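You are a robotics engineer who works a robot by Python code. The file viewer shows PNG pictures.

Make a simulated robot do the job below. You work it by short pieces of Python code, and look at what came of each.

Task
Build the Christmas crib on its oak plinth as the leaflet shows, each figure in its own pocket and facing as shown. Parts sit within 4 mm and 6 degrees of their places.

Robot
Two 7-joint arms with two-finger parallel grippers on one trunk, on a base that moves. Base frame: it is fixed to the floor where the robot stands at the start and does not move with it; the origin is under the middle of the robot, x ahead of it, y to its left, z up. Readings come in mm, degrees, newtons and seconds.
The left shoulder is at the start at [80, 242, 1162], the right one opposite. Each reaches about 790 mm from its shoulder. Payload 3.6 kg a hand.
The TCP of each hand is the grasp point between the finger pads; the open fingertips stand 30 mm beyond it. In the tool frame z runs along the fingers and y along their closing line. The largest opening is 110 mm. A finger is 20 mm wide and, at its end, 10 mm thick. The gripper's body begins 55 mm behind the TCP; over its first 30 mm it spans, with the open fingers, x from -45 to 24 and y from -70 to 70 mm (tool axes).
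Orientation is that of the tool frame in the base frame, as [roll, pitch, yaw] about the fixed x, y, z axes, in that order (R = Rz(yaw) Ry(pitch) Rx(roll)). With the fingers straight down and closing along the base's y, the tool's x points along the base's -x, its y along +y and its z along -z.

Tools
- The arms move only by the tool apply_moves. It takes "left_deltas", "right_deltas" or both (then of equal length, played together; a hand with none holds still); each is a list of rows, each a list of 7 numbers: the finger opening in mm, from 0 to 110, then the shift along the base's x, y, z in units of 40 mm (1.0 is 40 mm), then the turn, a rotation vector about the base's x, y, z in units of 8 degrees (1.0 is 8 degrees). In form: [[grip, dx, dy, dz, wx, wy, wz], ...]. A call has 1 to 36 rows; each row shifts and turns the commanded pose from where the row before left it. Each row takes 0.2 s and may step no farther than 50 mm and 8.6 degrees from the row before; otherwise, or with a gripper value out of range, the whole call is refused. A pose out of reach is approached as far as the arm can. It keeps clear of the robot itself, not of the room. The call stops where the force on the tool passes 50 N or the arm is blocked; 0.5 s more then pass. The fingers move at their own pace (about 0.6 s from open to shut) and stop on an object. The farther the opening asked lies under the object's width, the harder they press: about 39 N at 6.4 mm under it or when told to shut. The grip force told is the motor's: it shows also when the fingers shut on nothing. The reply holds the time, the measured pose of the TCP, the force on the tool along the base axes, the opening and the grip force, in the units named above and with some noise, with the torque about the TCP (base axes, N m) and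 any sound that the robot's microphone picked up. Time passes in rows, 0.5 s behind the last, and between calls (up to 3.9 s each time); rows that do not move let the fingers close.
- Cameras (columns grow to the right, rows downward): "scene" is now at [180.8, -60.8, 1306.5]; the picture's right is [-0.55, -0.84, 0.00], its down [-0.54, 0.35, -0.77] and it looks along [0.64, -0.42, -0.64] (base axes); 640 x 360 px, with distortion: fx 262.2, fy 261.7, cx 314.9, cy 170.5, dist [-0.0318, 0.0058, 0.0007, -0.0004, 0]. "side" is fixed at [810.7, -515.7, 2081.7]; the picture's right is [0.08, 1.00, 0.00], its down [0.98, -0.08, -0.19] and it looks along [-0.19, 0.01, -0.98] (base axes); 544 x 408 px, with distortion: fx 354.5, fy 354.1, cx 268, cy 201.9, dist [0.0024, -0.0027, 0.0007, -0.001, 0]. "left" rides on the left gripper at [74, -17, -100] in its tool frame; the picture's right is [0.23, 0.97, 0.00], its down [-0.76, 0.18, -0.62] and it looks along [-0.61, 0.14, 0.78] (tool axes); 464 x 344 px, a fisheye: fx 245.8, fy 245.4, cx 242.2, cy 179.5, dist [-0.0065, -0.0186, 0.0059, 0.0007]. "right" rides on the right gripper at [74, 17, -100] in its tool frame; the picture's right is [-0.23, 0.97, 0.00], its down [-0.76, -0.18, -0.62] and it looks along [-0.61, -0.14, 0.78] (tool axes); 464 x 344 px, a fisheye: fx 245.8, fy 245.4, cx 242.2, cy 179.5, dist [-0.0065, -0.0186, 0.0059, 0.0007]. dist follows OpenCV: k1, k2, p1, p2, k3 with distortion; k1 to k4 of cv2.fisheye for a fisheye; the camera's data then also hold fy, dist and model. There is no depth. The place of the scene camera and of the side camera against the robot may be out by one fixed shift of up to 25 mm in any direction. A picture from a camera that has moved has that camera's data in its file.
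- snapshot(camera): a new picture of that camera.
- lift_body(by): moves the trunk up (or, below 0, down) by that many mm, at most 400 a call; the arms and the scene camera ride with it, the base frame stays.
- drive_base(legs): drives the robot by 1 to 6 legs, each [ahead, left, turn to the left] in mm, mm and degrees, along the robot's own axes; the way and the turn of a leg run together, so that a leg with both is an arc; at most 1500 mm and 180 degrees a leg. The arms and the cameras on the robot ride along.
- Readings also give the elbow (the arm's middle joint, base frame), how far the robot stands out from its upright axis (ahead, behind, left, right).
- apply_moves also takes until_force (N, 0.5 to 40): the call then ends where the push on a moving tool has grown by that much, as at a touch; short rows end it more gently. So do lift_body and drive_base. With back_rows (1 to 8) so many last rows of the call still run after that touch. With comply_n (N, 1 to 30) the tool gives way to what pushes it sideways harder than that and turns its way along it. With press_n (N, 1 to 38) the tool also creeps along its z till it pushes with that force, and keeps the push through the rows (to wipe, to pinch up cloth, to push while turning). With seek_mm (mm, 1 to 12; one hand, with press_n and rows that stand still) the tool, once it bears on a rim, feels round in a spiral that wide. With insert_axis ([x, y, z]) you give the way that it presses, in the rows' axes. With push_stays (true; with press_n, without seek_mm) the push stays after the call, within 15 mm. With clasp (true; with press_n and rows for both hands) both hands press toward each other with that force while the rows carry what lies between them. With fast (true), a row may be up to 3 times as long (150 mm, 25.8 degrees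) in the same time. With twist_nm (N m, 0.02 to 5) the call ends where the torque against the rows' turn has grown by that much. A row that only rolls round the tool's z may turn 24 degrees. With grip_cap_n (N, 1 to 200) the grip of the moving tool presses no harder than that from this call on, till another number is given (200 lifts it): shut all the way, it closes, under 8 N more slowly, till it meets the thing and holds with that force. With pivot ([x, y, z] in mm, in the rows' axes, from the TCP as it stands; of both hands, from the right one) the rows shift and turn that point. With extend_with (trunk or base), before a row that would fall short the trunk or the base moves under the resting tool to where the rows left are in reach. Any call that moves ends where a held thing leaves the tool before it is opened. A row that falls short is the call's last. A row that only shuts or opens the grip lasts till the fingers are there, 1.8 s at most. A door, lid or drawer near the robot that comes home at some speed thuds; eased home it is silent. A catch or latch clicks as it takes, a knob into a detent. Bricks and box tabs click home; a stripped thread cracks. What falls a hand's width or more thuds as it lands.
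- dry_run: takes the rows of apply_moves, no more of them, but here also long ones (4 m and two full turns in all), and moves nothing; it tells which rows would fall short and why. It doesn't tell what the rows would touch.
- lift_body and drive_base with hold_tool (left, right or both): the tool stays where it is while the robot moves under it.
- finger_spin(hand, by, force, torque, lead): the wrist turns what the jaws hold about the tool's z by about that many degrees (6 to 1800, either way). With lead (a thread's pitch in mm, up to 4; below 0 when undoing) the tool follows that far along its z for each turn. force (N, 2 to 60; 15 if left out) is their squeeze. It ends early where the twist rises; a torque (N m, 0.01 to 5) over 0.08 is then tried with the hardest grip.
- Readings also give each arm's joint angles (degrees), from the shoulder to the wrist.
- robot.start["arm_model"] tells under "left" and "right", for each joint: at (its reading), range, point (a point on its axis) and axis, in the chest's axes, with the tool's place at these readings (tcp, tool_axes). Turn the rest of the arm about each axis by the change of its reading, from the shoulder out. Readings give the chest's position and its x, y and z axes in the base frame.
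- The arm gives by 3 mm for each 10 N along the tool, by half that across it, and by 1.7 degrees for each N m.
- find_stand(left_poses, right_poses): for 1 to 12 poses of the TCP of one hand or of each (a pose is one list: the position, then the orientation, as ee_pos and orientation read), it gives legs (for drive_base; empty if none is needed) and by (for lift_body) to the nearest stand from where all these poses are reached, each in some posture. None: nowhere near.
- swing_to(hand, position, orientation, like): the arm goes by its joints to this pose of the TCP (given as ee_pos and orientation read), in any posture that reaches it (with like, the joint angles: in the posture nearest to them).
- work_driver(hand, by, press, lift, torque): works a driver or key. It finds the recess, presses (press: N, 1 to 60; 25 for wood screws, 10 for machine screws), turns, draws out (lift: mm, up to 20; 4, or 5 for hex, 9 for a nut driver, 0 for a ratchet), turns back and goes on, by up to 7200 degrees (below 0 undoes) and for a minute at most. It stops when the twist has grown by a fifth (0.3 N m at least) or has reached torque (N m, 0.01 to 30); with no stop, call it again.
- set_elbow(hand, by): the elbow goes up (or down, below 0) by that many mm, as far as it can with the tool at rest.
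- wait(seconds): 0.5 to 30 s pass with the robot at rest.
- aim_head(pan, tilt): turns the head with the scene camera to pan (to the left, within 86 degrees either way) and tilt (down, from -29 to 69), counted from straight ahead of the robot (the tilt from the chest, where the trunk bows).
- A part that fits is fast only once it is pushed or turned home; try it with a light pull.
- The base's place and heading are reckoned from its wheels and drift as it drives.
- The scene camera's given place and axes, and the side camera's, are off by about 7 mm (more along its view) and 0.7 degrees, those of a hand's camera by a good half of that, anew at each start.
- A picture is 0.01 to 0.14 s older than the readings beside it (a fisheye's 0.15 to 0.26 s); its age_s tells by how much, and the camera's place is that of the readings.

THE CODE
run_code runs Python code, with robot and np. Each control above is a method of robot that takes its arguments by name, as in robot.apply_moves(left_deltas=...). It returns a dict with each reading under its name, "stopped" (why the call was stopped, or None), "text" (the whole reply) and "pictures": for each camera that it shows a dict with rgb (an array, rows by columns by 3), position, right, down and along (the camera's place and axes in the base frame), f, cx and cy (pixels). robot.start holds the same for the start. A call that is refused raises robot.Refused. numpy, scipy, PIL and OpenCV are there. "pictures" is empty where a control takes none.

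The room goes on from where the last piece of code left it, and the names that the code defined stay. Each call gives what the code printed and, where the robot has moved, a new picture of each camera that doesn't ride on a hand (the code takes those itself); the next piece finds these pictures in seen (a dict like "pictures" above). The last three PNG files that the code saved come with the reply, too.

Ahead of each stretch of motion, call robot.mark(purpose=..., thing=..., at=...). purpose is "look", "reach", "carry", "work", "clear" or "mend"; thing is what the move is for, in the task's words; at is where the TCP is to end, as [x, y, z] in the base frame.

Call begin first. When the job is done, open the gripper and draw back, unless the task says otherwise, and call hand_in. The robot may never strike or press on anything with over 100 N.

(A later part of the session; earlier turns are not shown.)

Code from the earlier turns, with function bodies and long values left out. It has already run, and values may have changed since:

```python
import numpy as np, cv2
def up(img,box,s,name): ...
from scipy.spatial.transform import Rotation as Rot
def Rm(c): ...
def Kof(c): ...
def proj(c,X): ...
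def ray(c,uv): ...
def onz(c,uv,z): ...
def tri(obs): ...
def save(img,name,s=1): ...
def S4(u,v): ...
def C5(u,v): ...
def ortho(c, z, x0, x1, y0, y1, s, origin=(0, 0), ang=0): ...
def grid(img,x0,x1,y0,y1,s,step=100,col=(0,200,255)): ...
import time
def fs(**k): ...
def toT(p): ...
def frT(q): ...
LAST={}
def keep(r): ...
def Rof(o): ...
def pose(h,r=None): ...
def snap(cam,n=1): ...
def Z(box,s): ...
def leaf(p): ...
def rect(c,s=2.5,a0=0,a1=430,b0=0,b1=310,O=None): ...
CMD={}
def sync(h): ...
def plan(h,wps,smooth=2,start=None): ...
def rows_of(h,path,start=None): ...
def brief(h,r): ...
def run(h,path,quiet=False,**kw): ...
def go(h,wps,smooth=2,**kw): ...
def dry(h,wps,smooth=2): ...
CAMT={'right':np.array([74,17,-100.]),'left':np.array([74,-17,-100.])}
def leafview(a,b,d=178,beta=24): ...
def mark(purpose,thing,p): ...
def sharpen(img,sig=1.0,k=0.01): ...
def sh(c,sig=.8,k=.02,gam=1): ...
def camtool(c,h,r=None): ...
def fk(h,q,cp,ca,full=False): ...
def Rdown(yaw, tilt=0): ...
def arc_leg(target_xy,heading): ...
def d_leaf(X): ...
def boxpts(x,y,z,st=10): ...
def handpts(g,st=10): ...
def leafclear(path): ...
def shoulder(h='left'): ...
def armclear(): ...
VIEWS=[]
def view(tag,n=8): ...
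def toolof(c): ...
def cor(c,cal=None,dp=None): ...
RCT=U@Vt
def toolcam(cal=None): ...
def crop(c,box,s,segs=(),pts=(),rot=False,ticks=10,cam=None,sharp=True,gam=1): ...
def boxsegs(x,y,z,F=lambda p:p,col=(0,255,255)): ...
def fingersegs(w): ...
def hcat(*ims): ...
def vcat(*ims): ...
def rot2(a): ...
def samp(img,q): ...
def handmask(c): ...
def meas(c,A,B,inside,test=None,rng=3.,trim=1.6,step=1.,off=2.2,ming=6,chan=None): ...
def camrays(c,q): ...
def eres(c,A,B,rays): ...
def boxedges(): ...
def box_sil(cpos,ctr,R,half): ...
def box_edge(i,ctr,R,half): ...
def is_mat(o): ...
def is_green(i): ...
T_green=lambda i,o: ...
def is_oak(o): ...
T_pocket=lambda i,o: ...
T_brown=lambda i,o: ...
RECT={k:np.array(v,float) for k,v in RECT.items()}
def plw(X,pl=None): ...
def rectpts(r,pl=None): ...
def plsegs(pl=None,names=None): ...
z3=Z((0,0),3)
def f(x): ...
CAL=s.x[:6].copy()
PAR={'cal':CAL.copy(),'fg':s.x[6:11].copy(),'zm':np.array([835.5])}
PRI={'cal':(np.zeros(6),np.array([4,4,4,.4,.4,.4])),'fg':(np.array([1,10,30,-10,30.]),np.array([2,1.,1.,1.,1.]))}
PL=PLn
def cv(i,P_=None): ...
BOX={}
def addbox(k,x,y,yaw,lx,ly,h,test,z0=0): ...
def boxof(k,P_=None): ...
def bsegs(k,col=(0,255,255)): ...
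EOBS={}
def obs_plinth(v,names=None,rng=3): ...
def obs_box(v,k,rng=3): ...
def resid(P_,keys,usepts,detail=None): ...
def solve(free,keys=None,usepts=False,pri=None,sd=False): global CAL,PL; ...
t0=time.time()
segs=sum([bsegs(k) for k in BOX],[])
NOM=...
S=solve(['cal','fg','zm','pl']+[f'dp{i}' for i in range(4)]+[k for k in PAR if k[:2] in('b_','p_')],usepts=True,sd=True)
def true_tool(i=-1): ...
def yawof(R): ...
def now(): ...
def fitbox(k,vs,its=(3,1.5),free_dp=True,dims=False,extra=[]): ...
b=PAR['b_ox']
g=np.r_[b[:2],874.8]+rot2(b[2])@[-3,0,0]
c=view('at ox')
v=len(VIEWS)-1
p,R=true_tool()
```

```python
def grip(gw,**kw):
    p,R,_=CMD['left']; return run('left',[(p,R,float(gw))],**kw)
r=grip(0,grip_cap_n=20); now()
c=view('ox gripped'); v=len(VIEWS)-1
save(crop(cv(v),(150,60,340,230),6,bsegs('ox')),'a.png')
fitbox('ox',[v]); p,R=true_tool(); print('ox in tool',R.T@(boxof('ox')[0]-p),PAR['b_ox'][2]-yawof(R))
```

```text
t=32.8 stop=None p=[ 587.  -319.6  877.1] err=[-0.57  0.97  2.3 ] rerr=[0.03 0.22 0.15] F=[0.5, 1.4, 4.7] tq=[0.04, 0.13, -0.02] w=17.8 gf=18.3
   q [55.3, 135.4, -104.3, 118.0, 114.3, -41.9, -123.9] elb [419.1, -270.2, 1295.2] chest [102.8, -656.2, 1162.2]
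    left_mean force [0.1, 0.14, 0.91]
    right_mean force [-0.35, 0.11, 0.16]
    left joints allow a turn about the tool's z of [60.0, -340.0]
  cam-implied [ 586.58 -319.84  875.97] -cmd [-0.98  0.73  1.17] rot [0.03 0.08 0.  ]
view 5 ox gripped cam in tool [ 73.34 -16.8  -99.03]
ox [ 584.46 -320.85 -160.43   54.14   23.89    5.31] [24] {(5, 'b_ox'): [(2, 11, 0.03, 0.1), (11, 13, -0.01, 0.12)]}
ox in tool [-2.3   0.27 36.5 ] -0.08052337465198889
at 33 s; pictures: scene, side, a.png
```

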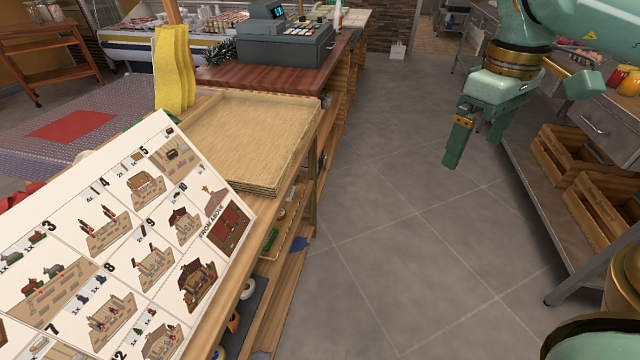

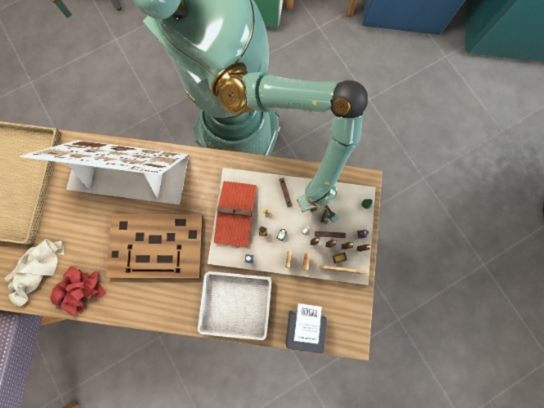

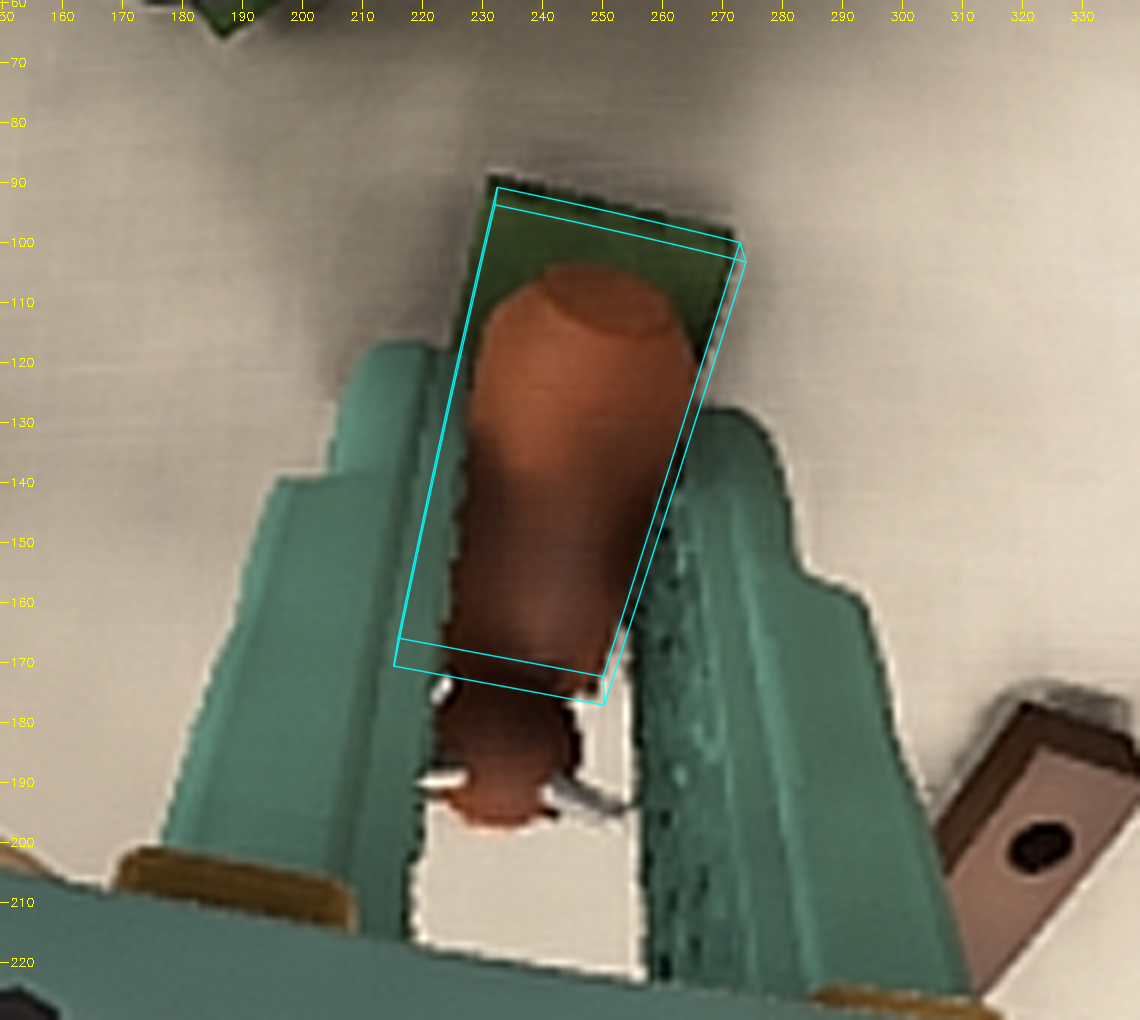

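```python
DPS=np.array([.5,.5,.5,.1,.1,.1])
def set_dp_prior(i):
    c=VIEWS[i]; p,R=toolof(c); m=np.r_[(c['tcp'][0]-p)/2,np.degrees(Rot.from_matrix(c['tcp'][1]@R.T).as_rotvec())/2]
    PRI[f'dp{i}']=(m,DPS.copy())
    if f'dp{i}' not in PAR: PAR[f'dp{i}']=m.copy()
for i in range(len(VIEWS)): set_dp_prior(i)
OCC={}; HELD=None; STAND=0
def fillbox(m,cam,ctr,R,half):
    X=ctr+boxpts(*[(-a,a) for a in half],st=max(4,max(half)/6))@R.T
    Y=(X-cam['position'])@Rm(cam).T
    X=X[Y[:,2]>0.15*np.linalg.norm(Y,axis=1)]
    if len(X)>2: cv2.fillConvexPoly(m,cv2.convexHull(np.round(proj(cam,X)).astype(np.int32)),1)
def view(tag,n=8):
    c=snap('left',n); c['tag']=tag; c['tcp']=pose('left'); c['cmd']=list(CMD['left']); c['w']=LAST['left_grip_width']; c['q']=LAST['left_joint angles']; c['base']=list(LAST['robot x, y, heading']); c['stand']=STAND
    c['held']=HELD; c['occ']=dict(OCC)
    VIEWS.append(c); v=len(VIEWS)-1; set_dp_prior(v); print('view',v,tag); return v
def obs_plinth(v,names=None,rng=3):
    c=cv(v); m=np.zeros((344,464),np.uint8)
    if VIEWS[v].get('held'):
        for bx in VIEWS[v]['held']['occ']: fillbox(m,toolcam(),*bx)
    for k,L in VIEWS[v].get('occ',{}).items():
        for ctr,R,half in L: fillbox(m,c,plw(ctr),rot2(PL[3])@R,half)
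    c['hm']=handmask(VIEWS[v])|cv2.dilate(m,np.ones((7,7),np.uint8)).astype(bool); n=0
    for k in (names or RECT):
        Q=rectpts(PAR['r_'+k],PAR['pl']); L=[]
        for i in range(4):
            q=meas(c,Q[i],Q[(i+1)%4],Q.mean(0),T_pocket,rng=rng,off=1.75)
            if len(q)>=3: L.append((i,camrays(c,q))); n+=len(q)
        EOBS[(v,'r_'+k)]=L
    return n
def locplinth(v,its=(5,2,1.5),sp=3.,sr=.15):
    keys=[(v,'r_'+k) for k in RECT]; m=PRI[f'dp{v}'][0]
    for rg in its:
        n=obs_plinth(v,rng=rg)
        S=solve([f'dp{v}'],keys,pri={f'dp{v}':(m,np.array([sp,sp,sp,sr,sr,sr*3]))},sd=True)
    e=np.concatenate([eres(cv(v),*rectpts(PAR[k],PL)[[i,(i+1)%4]],rays) for (_,k) in keys for i,rays in EOBS[(v,k)]])
    print(f'  loc n={n} rms={e.std():.2f}px dp-prior',PAR[f'dp{v}']-m,'sd',S[f'dp{v}'])
def hold(name,t,Rr,half,occ):
    # t,Rr: pose in the tool frame of the middle of the part's underside
    global HELD
    HELD=dict(name=name,t=np.array(t,float),R=Rr,half=np.array(half,float),occ=[(np.array(t)+Rr@np.array(c,float),Rr,np.array(h,float)) for c,h in occ])
def held_in_plinth(v=-1):
    p,R=true_tool(v); Rp=rot2(PL[3]); X=Rp.T@(p+R@HELD['t']-PL[:3]); Ro=Rp.T@R@HELD['R']
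    return X,Ro
def tool_for(X,yaw,Ro=None):
    # tool pose that puts the held part's underside at X (plinth frame) with this yaw
    Rw=rot2(PL[3])@(rot2(yaw) if Ro is None else Ro); R=Rw@HELD['R'].T
    return plw(X)-R@HELD['t'],R
def report(X0,yaw,v=-1):
    X,Ro=held_in_plinth(v); e=np.degrees(Rot.from_matrix(Ro@rot2(yaw).T).as_rotvec())
    print('  part off by',X-np.r_[X0[:2],0],'rot',e); return X,e
def corrected(X,yaw,v=-1,Ro=None):
    # command that should bring the part to X, allowing for the offset seen in view v
    p,R=true_tool(v); pc,Rc,_=VIEWS[v]['cmd']; pt,Rt=tool_for(X,yaw,Ro)
    return dict(p=pc+(pt-p),R=Rt@R.T@Rc)
def heldsegs(v=-1):
    p,R=true_tool(v); h=HELD['half']; return boxsegs((-h[0],h[0]),(-h[1],h[1]),(0,2*h[2]),lambda q:p+R@(HELD['t']+HELD['R']@q),(255,0,255))
FLIP=np.diag([-1.,1,-1])
hold('ox',[-2.3,.25,39.3],FLIP@rot2(-.08),[27,12,2.6],[([0,0,3],[28,13,4]),([0,0,16],[27,11,12]),([19,0,36],[10,14,12])])
pt,Rt=tool_for([1,38,10],-90)
up0=CMD['left'][0]+[0,0,70]
W=[dict(p=up0,v=25),dict(p=[625,-420,990],R=Rdown(-145)),dict(p=[pt[0]-15,pt[1]+70,990],R=Rt),dict(p=pt+[0,0,50]),dict(p=pt,v=15)]
print(pt,leafclear(plan('left',W))); dry('left',W)
mark('carry','ox',pt-[0,0,13])
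r=go('left',W); print(armclear())
v=view('ox over pocket'); locplinth(v); report([1,38],-90)
save(crop(cv(v),(60,0,420,240),4,plsegs()+heldsegs()),'a.png')
```

```text
[ 744.56 -840.86  894.08] 135.04141433760077
23 rows every row is in reach
t=37.9 stop=None p=[ 745.  -838.7  895.3] err=[0.44 2.16 1.22] rerr=[-0.2   0.01  0.06] F=[0.0, 0.4, 0.0] tq=[0.03, 0.03, 0.03] w=17.8 gf=18.9
   q [-62.6, 138.5, 38.1, 65.9, 141.8, -71.9, -10.0] elb [605.3, -614.3, 1211.6] chest [103.8, -656.7, 1162.0]
    left joints allow a turn about the tool's z of [160.0, -190.0]
(np.float64(218.6150108178041), np.float64(189.26855227128453))
view 6 ox over pocket
  loc n=951 rms=0.15px dp-prior [ 0.7  -1.54 -0.78  0.09  0.25 -0.19] sd [0.09 0.07 0.1  0.08 0.07 0.03]
  part off by [ 0.66  0.81 10.27] rot [-0.09  0.27 -0.19]
at 38 s; pictures: scene, side, a.png
```

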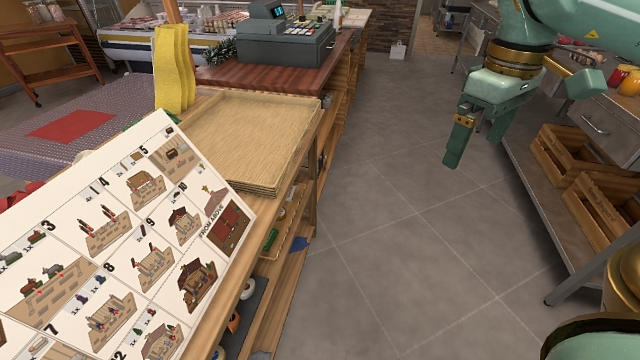

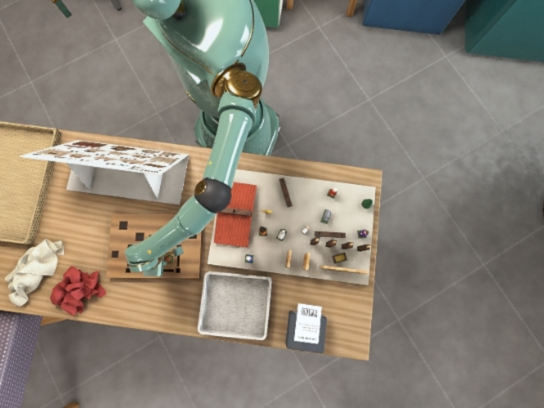

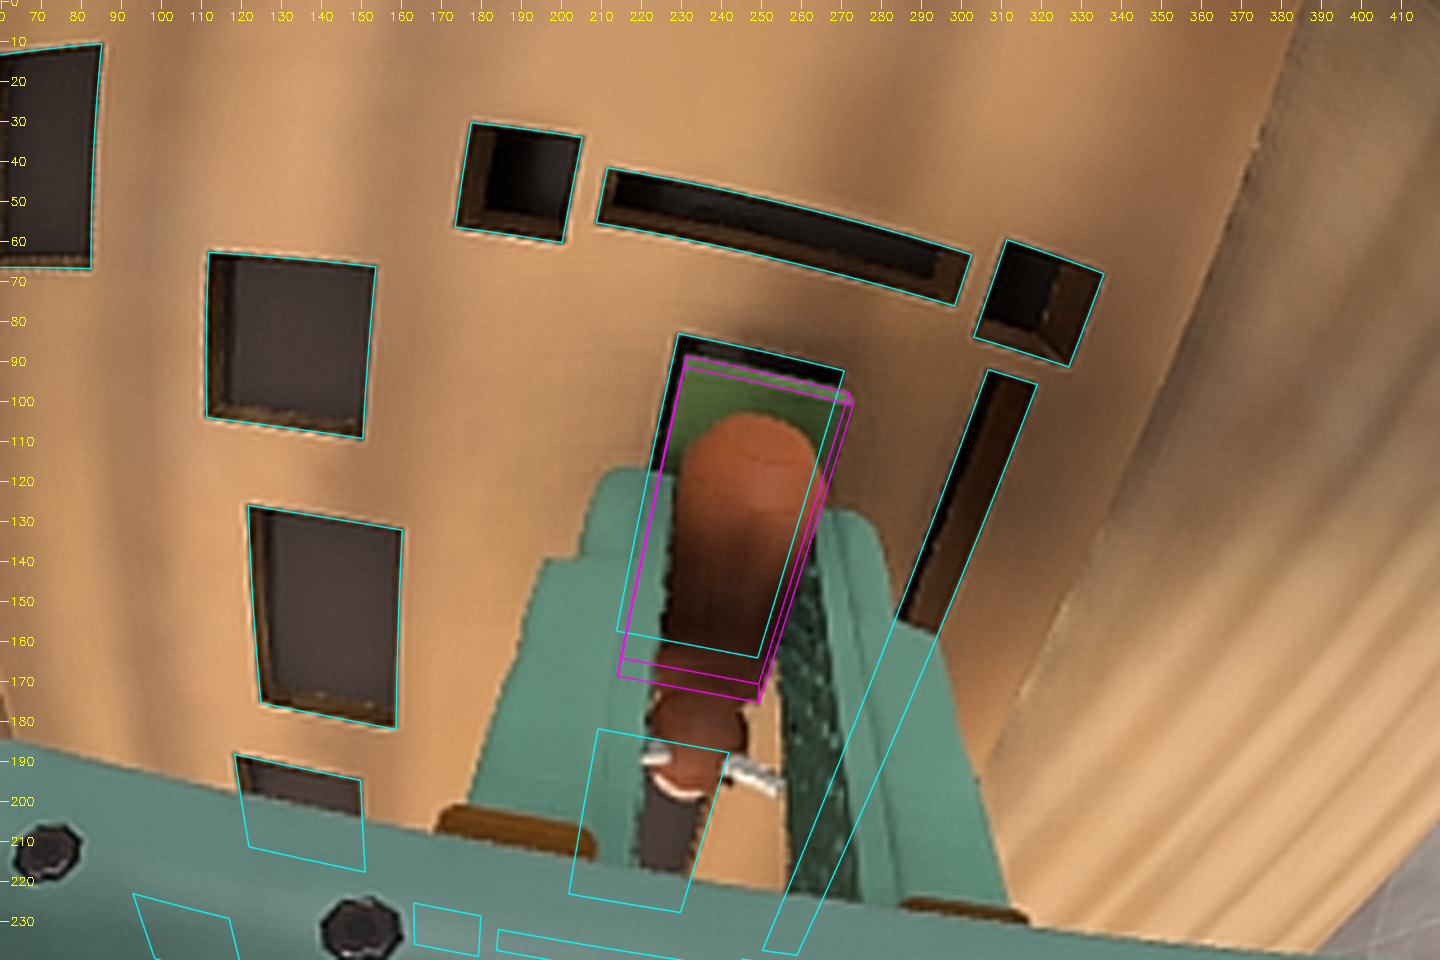

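```python
w=corrected([1,38,2],-90); w['v']=8
r=go('left',[w],smooth=1)
v=view('ox at rim'); locplinth(v); report([1,38],-90)
save(crop(cv(v),(160,40,330,200),7,plsegs()+heldsegs()),'a.png')
```

```text
t=38.9 stop=None p=[ 744.1 -841.4  885.8] err=[ 0.46  0.27 -0.02] rerr=[-0.2  -0.11  0.06] F=[-0.7, -0.6, -1.0] tq=[-0.02, 0.01, 0.02] w=17.8 gf=18.4
   q [-64.0, 139.2, 38.1, 65.1, 141.4, -70.7, -10.0] elb [607.8, -619.9, 1202.6] chest [103.7, -656.8, 1162.0]
    left joints allow a turn about the tool's z of [160.0, -190.0]
view 7 ox at rim
  loc n=1004 rms=0.16px dp-prior [ 0.89 -0.76  0.04  0.18  0.1   0.01] sd [0.07 0.06 0.08 0.08 0.06 0.03]
  part off by [ 0.93 -1.65  1.58] rot [ 0.06 -0.2   0.32]
at 39 s; pictures: scene, side, a.png
```

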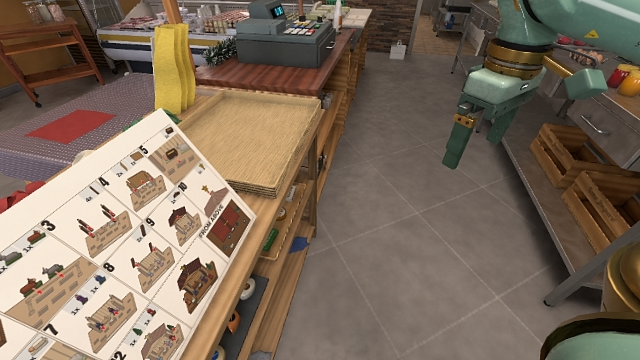

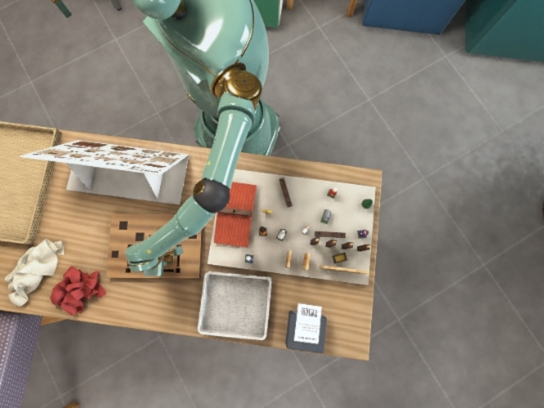

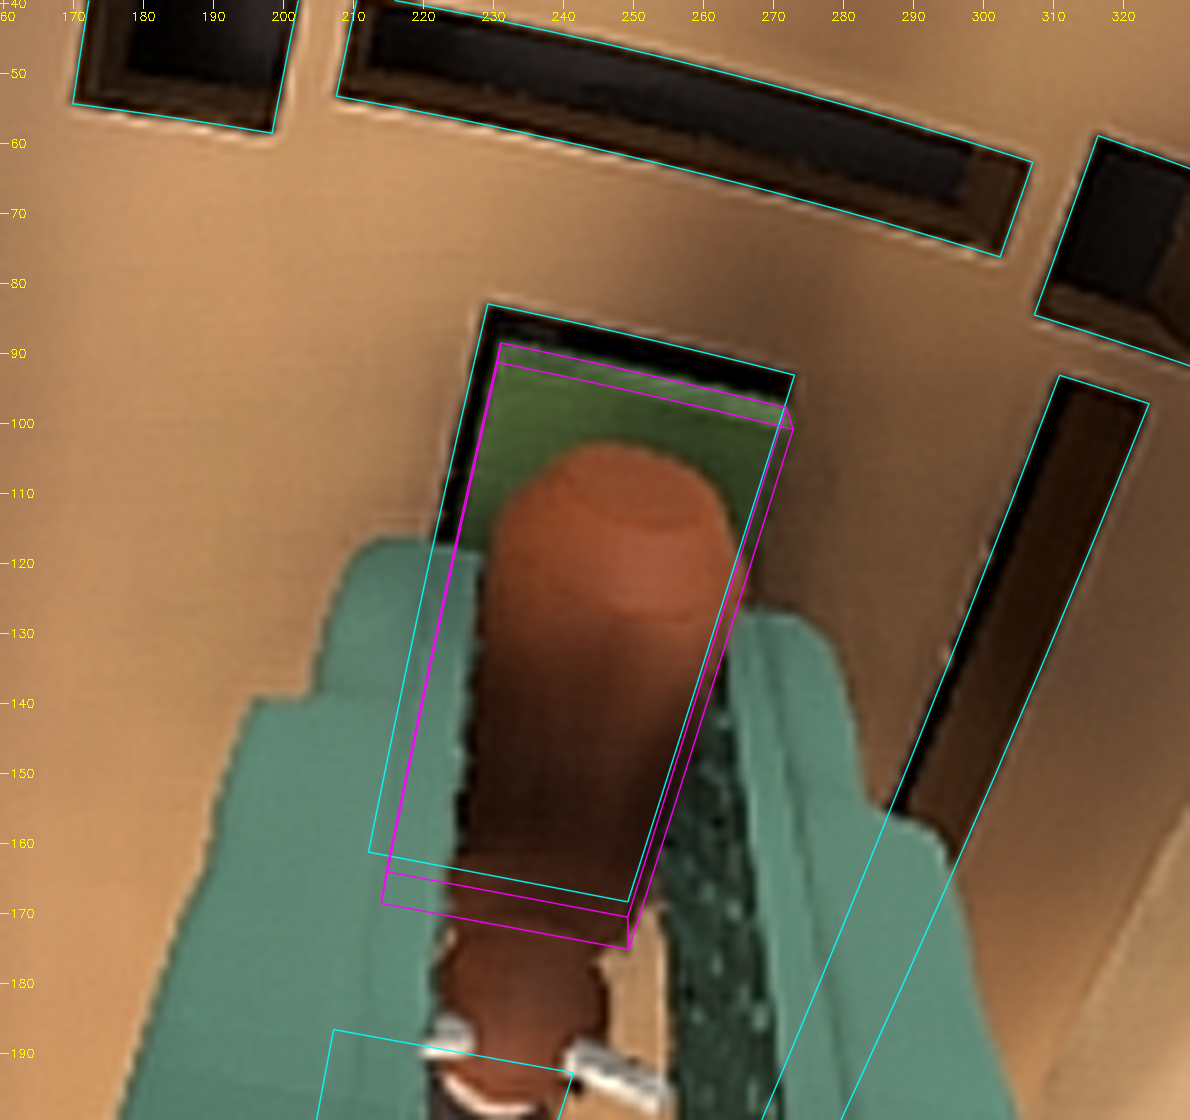

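```python
def nudge(X0,yaw,dz=0,rot=False,gain=1.,v=-1):
    X,Ro=held_in_plinth(v); d=rot2(PL[3])@np.r_[(np.array(X0[:2])-X[:2])*gain,dz]
    w=dict(p=CMD['left'][0]+d)
    if rot:
        e=np.degrees(Rot.from_matrix(Ro@rot2(yaw).T).as_rotvec()); w['R']=rot2(-e[2]*gain)@CMD['left'][1]
    return w
w=nudge([1,38],-90,-.3); r=go('left',[w],smooth=1)
v=view('ox at rim 2'); locplinth(v); report([1,38],-90)
save(crop(cv(v),(160,40,330,200),7,plsegs()+heldsegs()),'a.png')
```

```text
t=39.4 stop=None p=[ 743.2 -841.1  885.7] err=[ 0.36 -1.15  0.18] rerr=[-0.3  -0.11 -0.03] F=[-0.4, -0.4, 0.3] tq=[-0.03, -0.02, 0.01] w=17.8 gf=18.8
   q [-63.6, 139.0, 38.0, 65.8, 141.2, -70.5, -9.8] elb [612.0, -619.2, 1206.0] chest [103.8, -656.8, 1162.0]
    left joints allow a turn about the tool's z of [160.0, -190.0]
view 8 ox at rim 2
  loc n=999 rms=0.17px dp-prior [ 2.07 -0.02 -0.66  0.16  0.27 -0.09] sd [0.07 0.06 0.09 0.07 0.07 0.03]
  part off by [ 0.13 -0.48  1.39] rot [-0.01 -0.01  0.16]
at 39 s; pictures: scene, side, a.png
```

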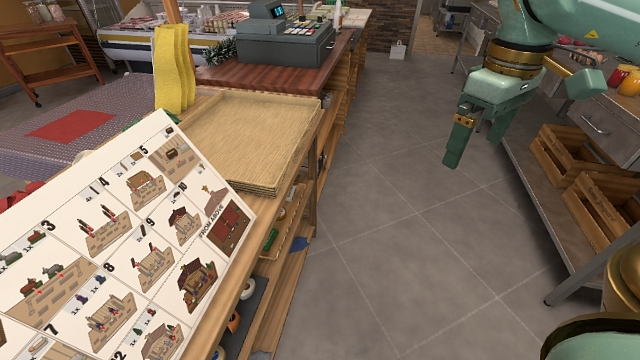

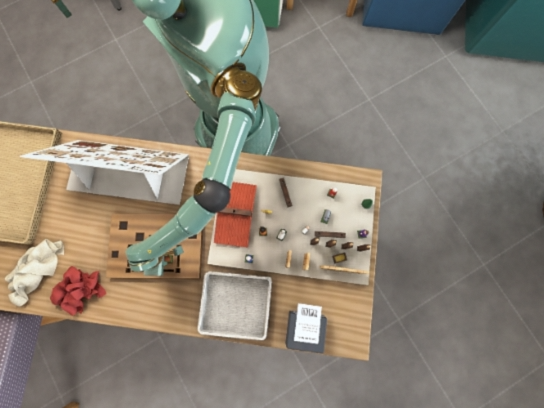

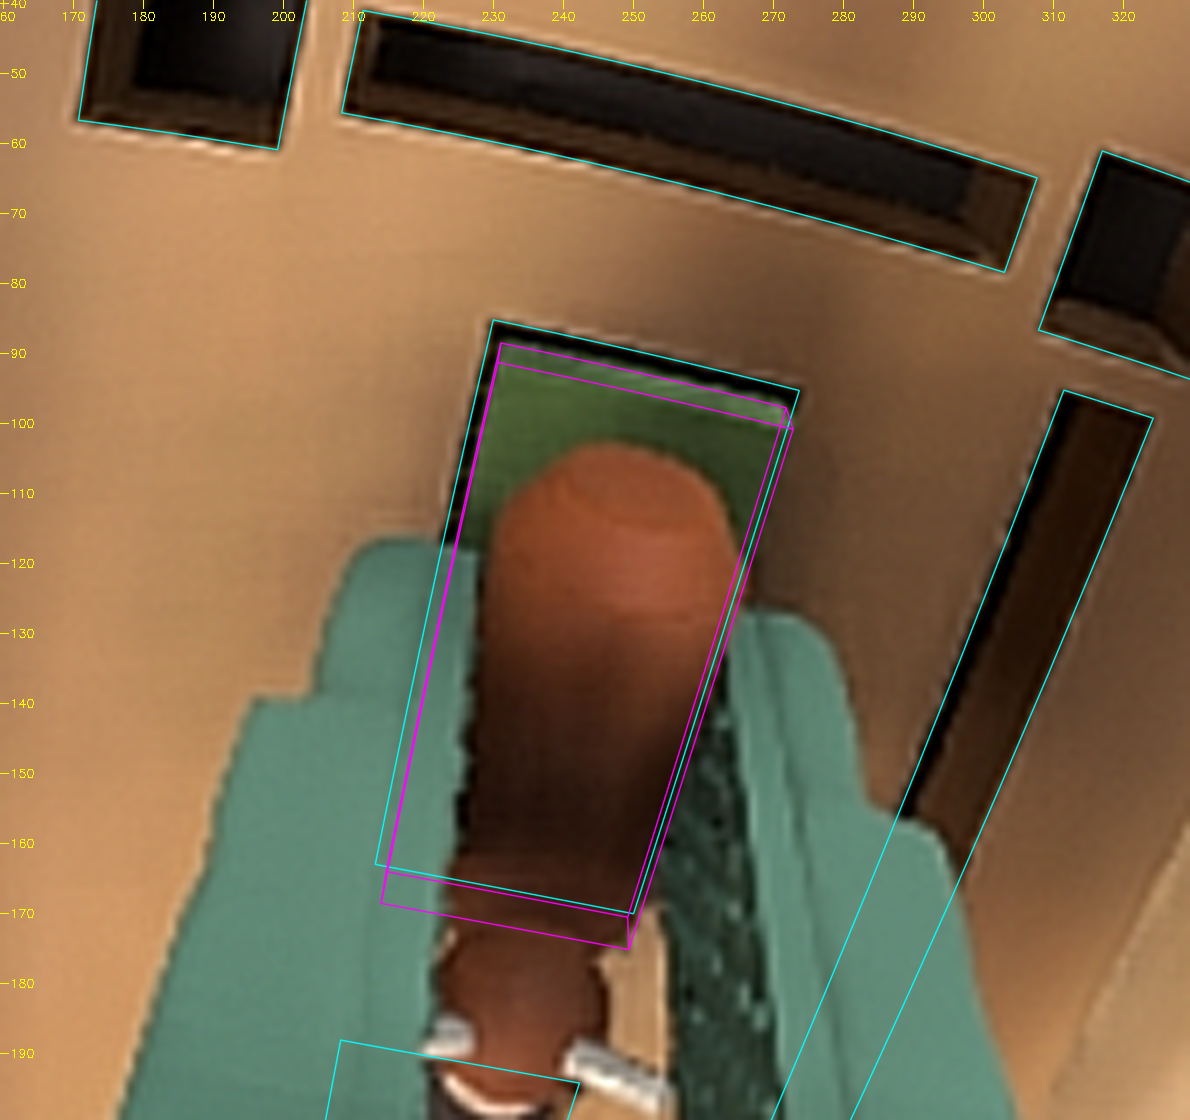

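```python
w=nudge([1,38],-90,-8); w['v']=2
r=go('left',[w],smooth=0,until_force=4); print(r['text'])
v=view('ox down'); locplinth(v); report([1,38],-90)
save(crop(cv(v),(160,40,330,200),7,plsegs()+heldsegs()),'a.png')
```

```text
t=41.0 stop=stopped in row 5 (left hand): the force on the tool changed by as much as was asked; the commanded pose now lies on the row's line, as far along as the tool got p=[ 743.4 -839.6  880.2] err=[ 0.66 -0.13  2.68] rerr=[-0.29 -0.01  0.16] F=[-0.8, 0.0, -0.3] tq=[-0.01, 0.01, 0.01] w=17.8 gf=18.4
   q [-64.3, 139.0, 38.0, 65.5, 140.9, -69.9, -10.0] elb [608.3, -619.8, 1202.7] chest [103.7, -656.8, 1162.0]
    left joints allow a turn about the tool's z of [160.0, -190.0]
    stopped in row 5 (left hand) the force on the tool changed by as much as was asked; the commanded pose now lies on the row's line, as far along as the tool got
t: 41.0
left_ee_pos: [743.4, -839.6, 880.2]
left_orientation: [179.7, 0.2, 86.2]
left_force: [-0.8, 0.0, -0.3]
left_torque: [-0.01, 0.01, 0.01]
left_grip_width: 17.8
left_grasp_force: 18.4
left_joint angles: [-64.3, 139.0, 38.0, 65.5, 140.9, -69.9, -10.0]
left_elbow: [608.3, -619.8, 1202.7]
right_ee_pos: [-109.9, -1122.7, 1085.5]
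right_orientation: [180.0, -0.2, 125.9]
right_force: [0.7, -1.0, 0.8]
right_torque: [0.0, 0.01, -0.02]
right_grip_width: 109.8
right_grasp_force: 0.1
right_joint angles: [72.7, 99.8, -41.6, 124.1, 155.4, -133.2, 77.3]
right_elbow: [-345.9, -977.1, 1194.3]
left joints allow a turn about the tool's z of: [160.0, -190.0]
trunk travel left (down, up): [-275.0, 488.0]
robot x, y, heading: [66.2, -606.8, -54.3]
stands out: [639.0, 320.0, 508.0, 621.0]
chest position: [103.7, -656.8, 1162.0]
chest axes: [[0.5746, -0.8002, -0.1716], [0.8123, 0.5832, 0.0001], [0.1, -0.1394, 0.9852]]
head pan, tilt: [-33.3, 40.0]
stopped in row 5 (left hand): the force on the tool changed by as much as was asked; the commanded pose now lies on the row's line, as far along as the tool got
view 9 ox down
  loc n=999 rms=0.17px dp-prior [ 1.12 -0.51 -0.4   0.17  0.26 -0.17] sd [0.06 0.05 0.08 0.07 0.06 0.03]
  part off by [-0.38  0.16 -4.  ] rot [0.   0.01 0.19]
at 41 s; pictures: scene, side, a.png
```

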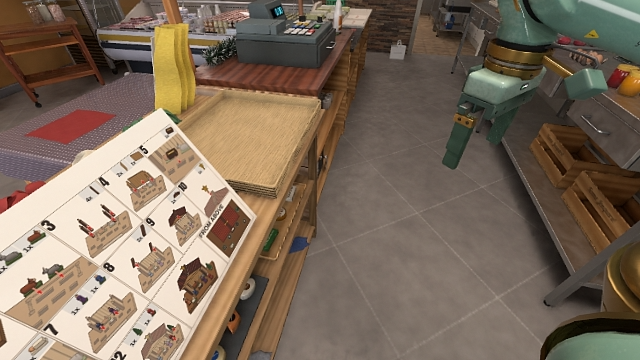

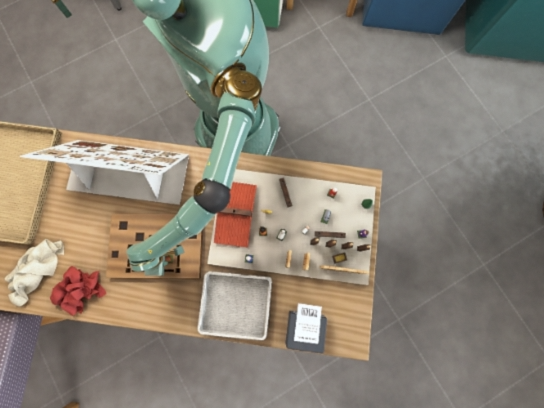

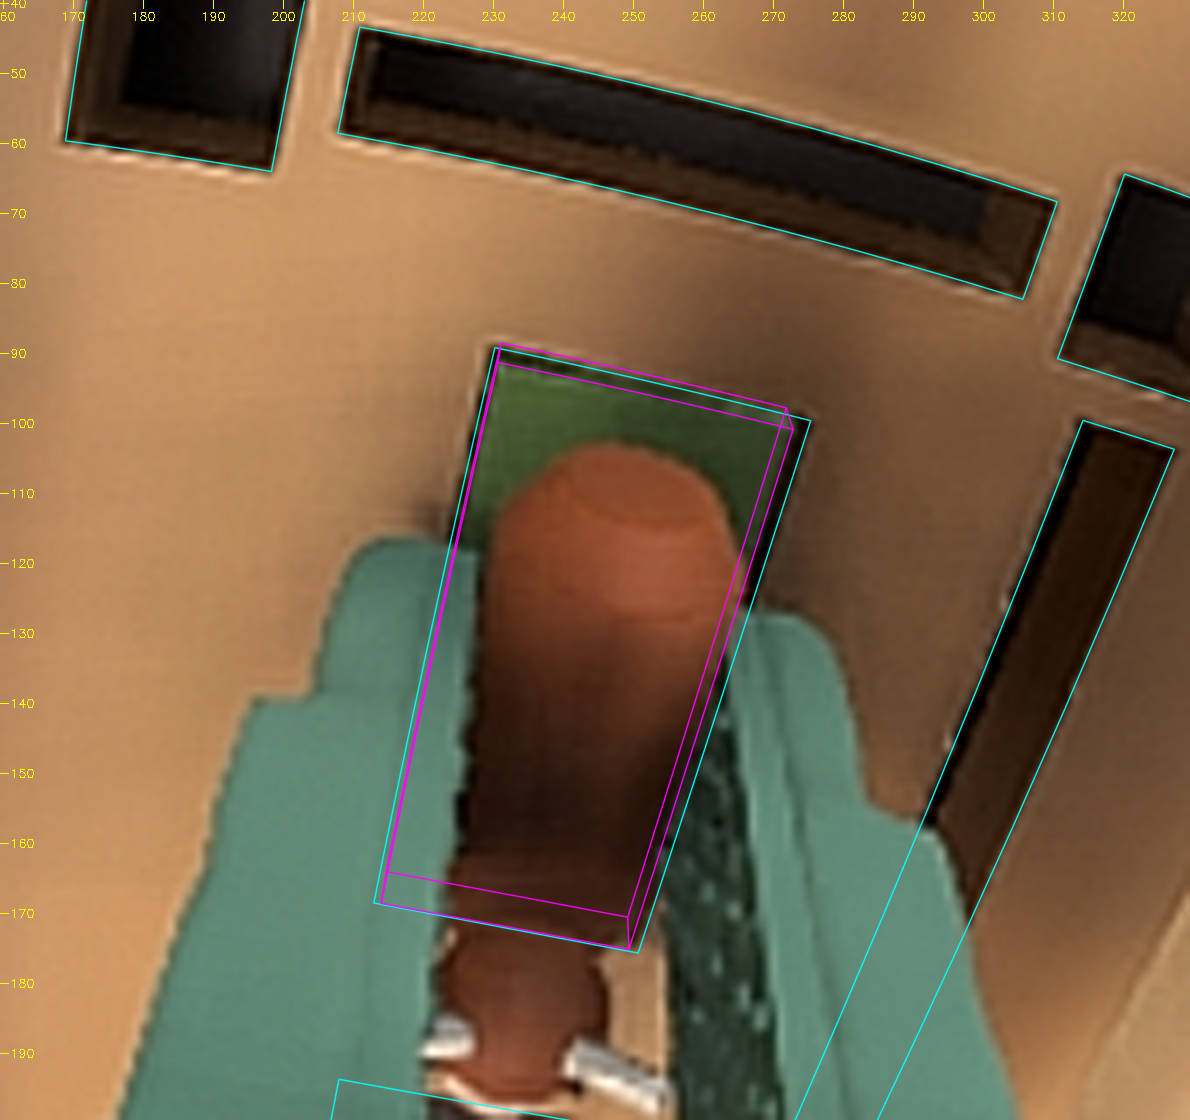

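```python
def release(gw,rise=45,n=2):
    p,R,_=CMD['left']
    return [dict(p=p,R=R,g=gw,n=0.01),dict(p=p,R=R,g=gw,n=n),dict(p=p+[0,0,8],v=8),dict(p=p+[0,0,rise],v=22)]
def letgo(gw):
    global HELD
    r=grip(gw); HELD=None; return r
OCC['ox']=[(np.array([1,38,18.]),np.eye(3),np.array([14,28,22.]))]
p0=CMD['left'][0].copy()
mark('clear','ox',p0+[0,0,60])
letgo(34)
b=PAR['b_donkey']; g=np.r_[b[:2],874.5]+rot2(b[2])@[-3,0,0]
W=[dict(p=p0+[0,0,12],v=12),dict(p=p0+[0,0,60],v=25),dict(p=[725,-740,995],R=Rdown(-85),g=40),dict(p=[640,-350,1000],R=Rdown(-30)),dict(p=g+[0,0,100],R=Rdown(b[2])),dict(p=g+[0,0,65],v=20)]
print(leafclear(plan('left',W))); dry('left',W)
path=plan('left',W)
r=run('left',path[:0] or path) if mark('reach','donkey',g) is None else None
v=view('over donkey'); save(crop(cv(v),(0,0,464,260),3,bsegs('donkey')+bsegs('king')),'a.png')
```

```text
t=42.3 stop=None p=[ 742.6 -838.6  881.5] err=[-0.8  1.   1.3] rerr=[0. 0. 0.] F=[1.0, 0.3, 0.2] tq=[-0.02, -0.01, 0.03] w=33.8 gf=0.0
   q [-64.1, 138.8, 37.9, 66.0, 140.7, -69.7, -9.8] elb [610.3, -615.4, 1202.3] chest [103.8, -656.8, 1162.0]
    left_mean force [-0.18, 0.06, -0.21]
    right_mean force [-0.1, 0.44, 0.2]
    left joints allow a turn about the tool's z of [160.0, -190.0]
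151.93056632220797
22 rows every row is in reach
t=47.5 stop=None p=[ 628.4 -270.6  939.8] err=[-1.48  0.65  0.3 ] rerr=[ 0.08  0.18 -0.57] F=[-0.3, -0.1, 0.7] tq=[0.01, 0.02, -0.03] w=38.9 gf=0.0
   q [64.1, 140.6, -97.0, 105.2, 130.0, -65.0, 3.3] elb [384.6, -254.9, 1285.9] chest [103.7, -656.6, 1161.7]
    left joints allow a turn about the tool's z of [230.0, -200.0]
view 10 over donkey
at 48 s; pictures: scene, side, a.png
```

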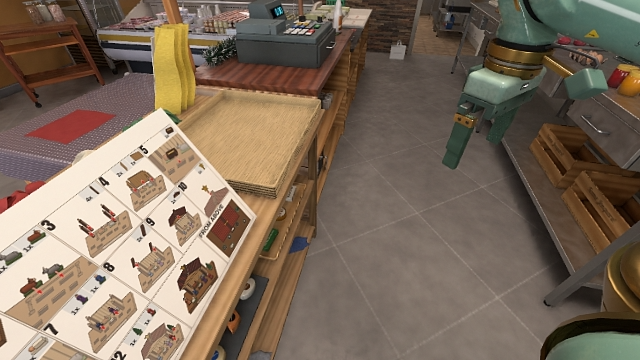

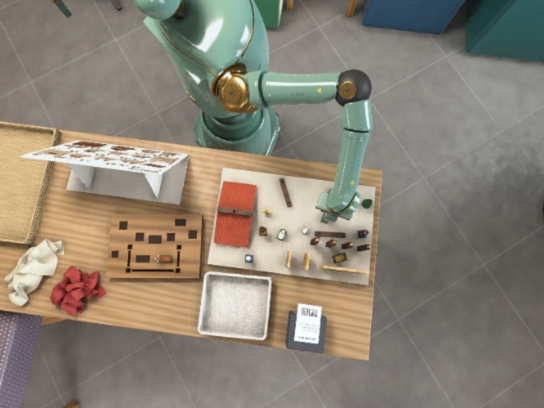

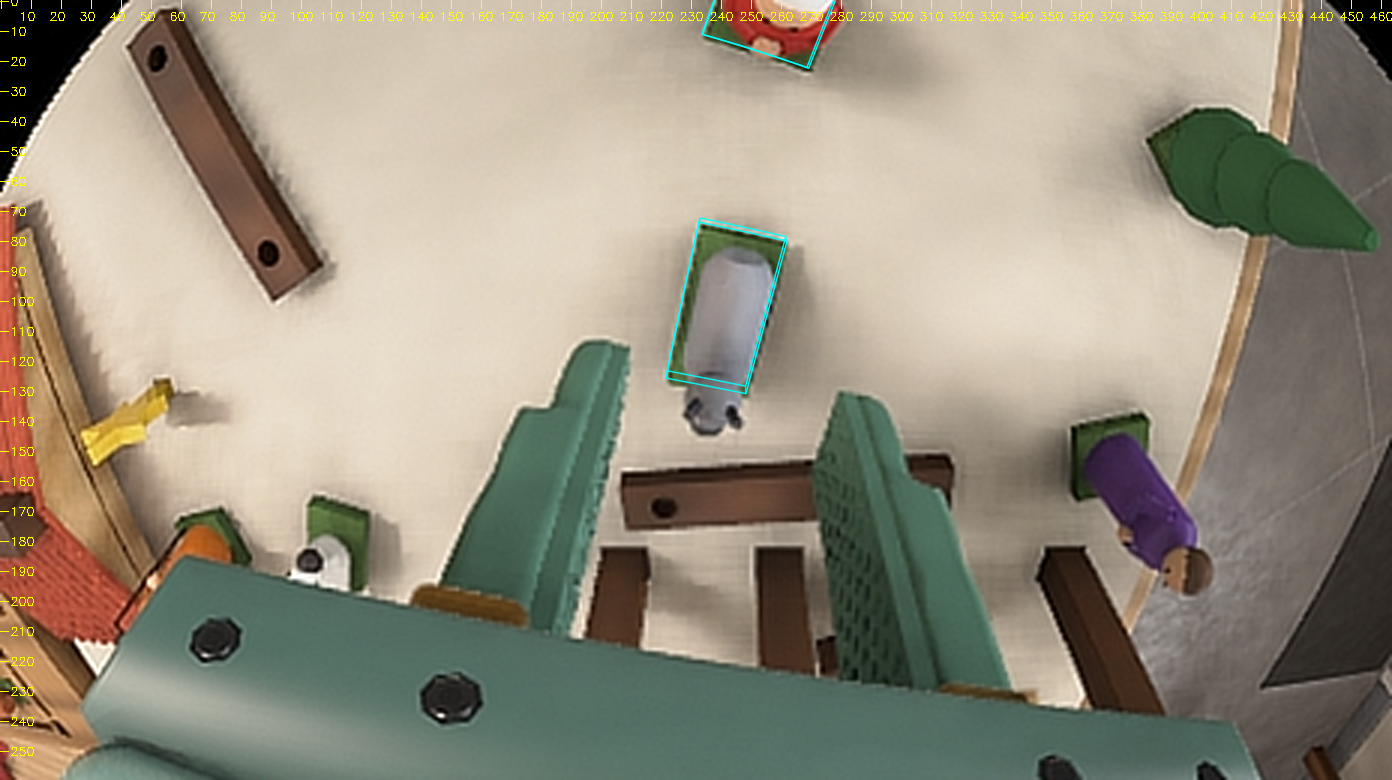

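```python
for k in('donkey','king','beam1','sheep','shepherd'): obs_box(10,k,3)
def globalfit(extra=[]):
    vs=sorted({v for (v,k) in EOBS if EOBS[(v,k)]})
    bs=sorted({k for (v,k) in EOBS if EOBS[(v,k)] and k[0]=='b'})
    t0=time.time(); S=solve(['cal','fg','zm','pl']+[f'dp{i}' for i in vs]+bs+[k for k in PAR if k[:2]=='p_']+extra,usepts=True,sd=True)
    for k in ['cal','fg','zm','pl']+bs+extra: print(k,PAR[k],S[k])
    for v in vs: print(v,PAR[f'dp{v}']-PRI[f'dp{v}'][0],end=' | ')
    print(time.time()-t0)
del EOBS[(5,'b_ox')]
globalfit()
c=cv(10)
save(grid(ortho(sh(c),838,520,820,-400,-80,4),520,820,-400,-80,4,50),'a.png')
```

```text
cal [-6.05  2.88  3.77  0.37 -0.1   0.17] [0.32 0.21 1.13 0.05 0.05 0.07]
fg [ 0.92 10.1  30.2  -9.22 29.64] [0.32 0.48 0.81 0.62 0.82]
zm [837.34] [1.19]
pl [ 740.01 -880.16  845.26   -4.29] [0.32 0.39 1.15 0.07]
b_beam1 [ 536.4  -407.24   12.21  107.1    17.97    8.57] [0.42 0.41 0.15 0.54 0.29 0.47]
b_donkey [ 633.22 -272.27  -24.12   47.99   23.87    5.45] [0.34 0.35 0.19 0.14 0.1  0.4 ]
b_king [ 550.99 -242.78  -29.7    28.     27.89    4.94] [0.41 0.39 0.49 0.2  0.14 0.48]
b_mary [ 762.5  -551.48   78.89   28.01   28.08    5.15] [0.37 0.41 0.59 0.16 0.17 0.44]
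b_ox [ 585.18 -321.2  -160.53   54.11   23.86    5.57] [0.33 0.34 0.18 0.21 0.13 0.41]
b_sheep [ 686.49 -433.58  147.76   37.86   24.09    5.92] [0.31 0.36 0.45 0.18 0.19 0.34]
b_shepherd [ 672.11 -497.43  177.93   28.07   28.      5.25] [0.35 0.42 0.9  0.15 0.2  0.49]
0 [-0.02  1.2  -0.09  0.17 -0.01  0.02] | 1 [-0.42  0.49  0.38 -0.07 -0.05  0.17] | 2 [ 0.32 -1.68 -0.06 -0.02 -0.01  0.01] | 3 [ 0.05 -0.    0.49 -0.03  0.05 -0.13] | 4 [ 0.03  0.02 -0.4  -0.   -0.01 -0.01] | 6 [-0.32 -1.18 -0.34  0.01  0.05 -0.11] | 7 [-0.08 -0.41  0.43  0.08 -0.05  0.08] | 8 [ 1.04  0.33 -0.22  0.07  0.07 -0.  ] | 9 [ 0.11 -0.16  0.03  0.07  0.06 -0.09] | 10 [-0.23  0.35 -0.06 -0.09 -0.04  0.12] | 31.891833543777466
at 48 s; pictures: a.png
```

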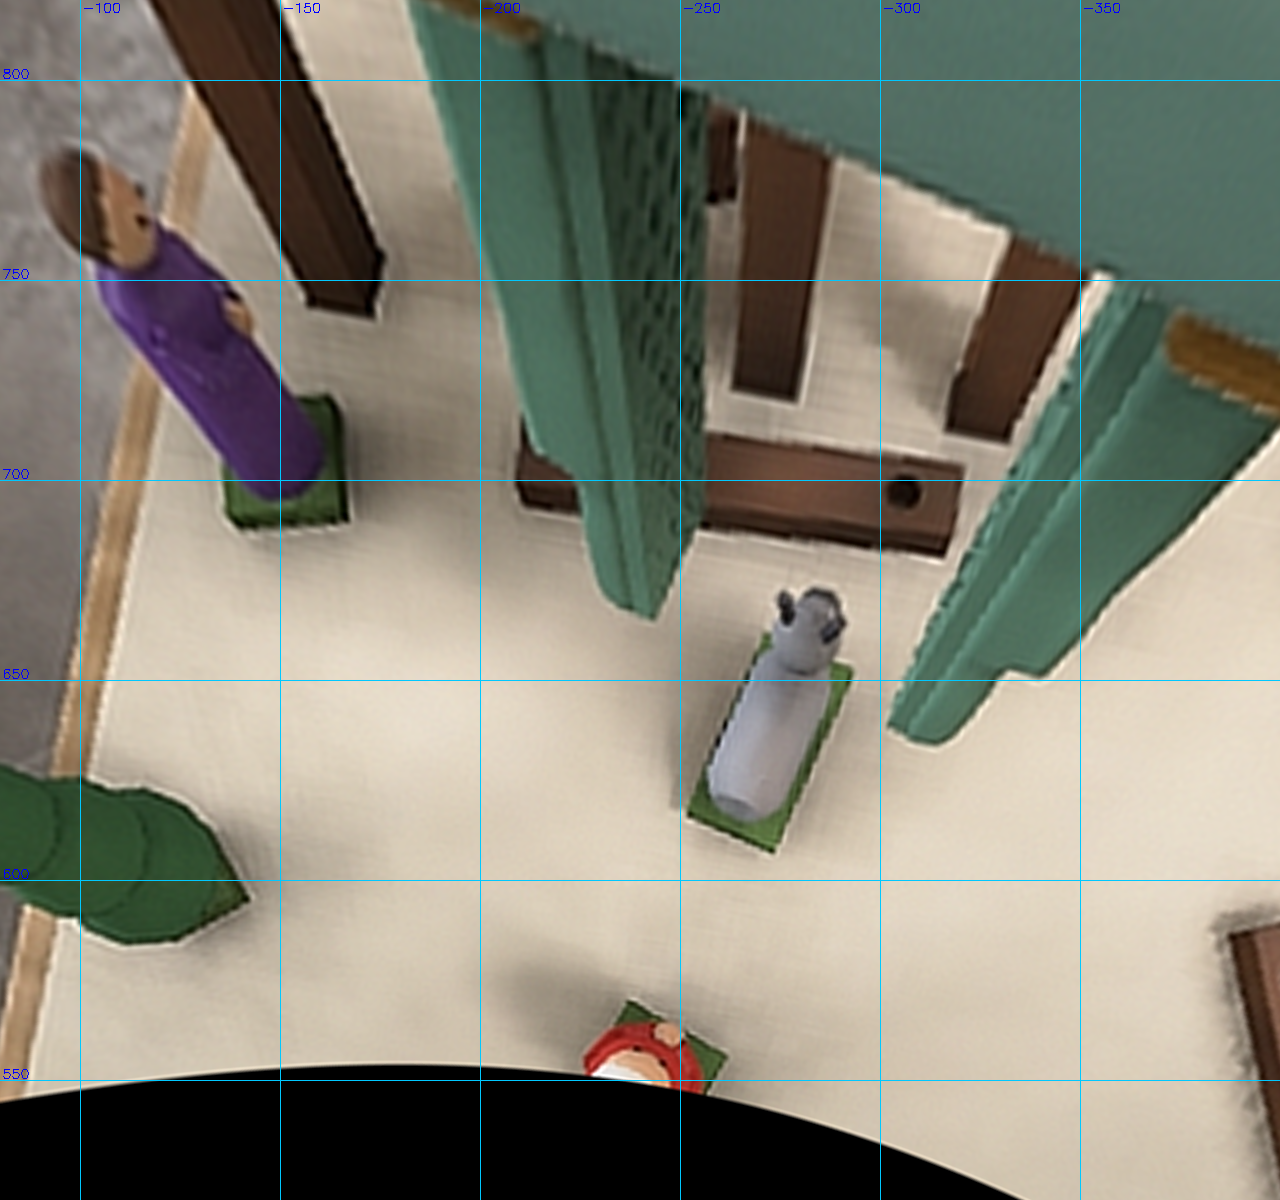

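```python
addbox('joseph',702,-151.5,-87,28,28,5.5,T_green); addbox('beam2',694.5,-264.5,-96.5,108,18,8,T_brown)
for k,(x,y) in {'D':(718,-325.5),'C':(729,-273),'B':(739.5,-220),'A':(749.5,-167)}.items(): addbox('post'+k,x,y,-11,16,16,98,T_brown)
for k in('joseph','beam2','postA','postC','postD'):
    b=PAR['b_'+k]; PRI['b_'+k]=(b.copy(),np.array([5,5,5,1,1,1 if k[0]!='p' else 8]))
fitbox('joseph',[10]); fitbox('beam2',[10]); fitbox('postA',[10]); fitbox('postC',[10]); fitbox('postD',[2,10],dims=True,free_dp=False)
def grasp_cmd(p_goal,R_goal,v=-1,gain=.6):
    p,R=true_tool(v); pc,Rc,_=VIEWS[v]['cmd']
    return dict(p=p_goal+gain*(pc-p),R=R_goal)
b=PAR['b_donkey']; g=np.r_[b[:2],875.3]+rot2(b[2])@[-3,0,0]
w=grasp_cmd(g,Rdown(b[2]))
r=go('left',[dict(p=w['p']+[0,0,30],R=w['R'],g=38,v=25),dict(p=w['p'],v=15)])
v=view('at donkey'); fitbox('donkey',[v]); p,R=true_tool(); print('in tool',R.T@(boxof('donkey')[0]-p),PAR['b_donkey'][2]-yawof(R),'tcp',p)
save(crop(cv(v),(150,60,340,230),6,bsegs('donkey')),'a.png')
save(crop(cv(2),(215,0,295,60),12,bsegs('postD')),'b.png')
```

```text
joseph [ 702.7  -152.11  -86.15   28.     28.      5.5 ] [36] {(10, 'b_joseph'): [(3, 7, 0.07, 0.07), (6, 3, -0.1, 0.02), (8, 22, 0.04, 0.09), (11, 4, -0.02, 0.06)]}
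beam2 [ 696.41 -263.93  -96.8   108.     18.      8.  ] [130] {(10, 'b_beam2'): [(7, 9, -0.02, 0.13), (8, 65, 0.06, 0.18), (11, 56, -0.08, 0.17)]}
postA [ 750.16 -166.41   -5.84   16.     15.99   98.  ] [114] {(10, 'b_postA'): [(1, 54, 0.21, 0.09), (2, 10, -0.03, 0.2), (4, 42, -0.17, 0.1), (8, 8, 0.1, 0.32)]}
postC [ 729.23 -272.51   -9.27   16.     16.01   98.  ] [66] {(10, 'b_postC'): [(1, 16, -0.15, 0.29), (2, 13, 0.02, 0.1), (4, 28, -0.15, 0.1), (8, 9, 0.38, 0.07)]}
postD [ 716.67 -325.19  -10.82   11.65   16.86  103.8 ] [19, 41] {(2, 'b_postD'): [(9, 11, 0.01, 0.04), (10, 8, -0.18, 0.21)], (10, 'b_postD'): [(2, 10, 0.01, 0.02), (5, 25, 0.06, 0.22), (10, 6, -0.07, 0.13)]}
t=49.1 stop=None p=[ 629.7 -271.1  876.4] err=[-1.92  0.44  1.45] rerr=[ 0.08  0.18 -0.48] F=[-0.3, -0.2, 0.8] tq=[-0.01, 0.01, 0.0] w=38.9 gf=0.1
   q [67.9, 133.7, -106.9, 102.4, 122.5, -55.6, 2.9] elb [411.0, -250.6, 1252.7] chest [103.7, -656.5, 1161.7]
    left joints allow a turn about the tool's z of [190.0, -210.0]
view 11 at donkey
donkey [ 632.58 -272.11  -24.21   47.99   23.88    5.46] [94] {(11, 'b_donkey'): [(2, 39, -0.07, 0.14), (7, 6, 0.11, 0.14), (8, 35, 0.03, 0.16), (11, 14, -0.02, 0.16)]}
in tool [-2.74  0.05 35.69] 0.3400911613617481 tcp [ 630.18 -271.06  875.77]
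at 49 s; pictures: scene, side, a.png, b.png
```

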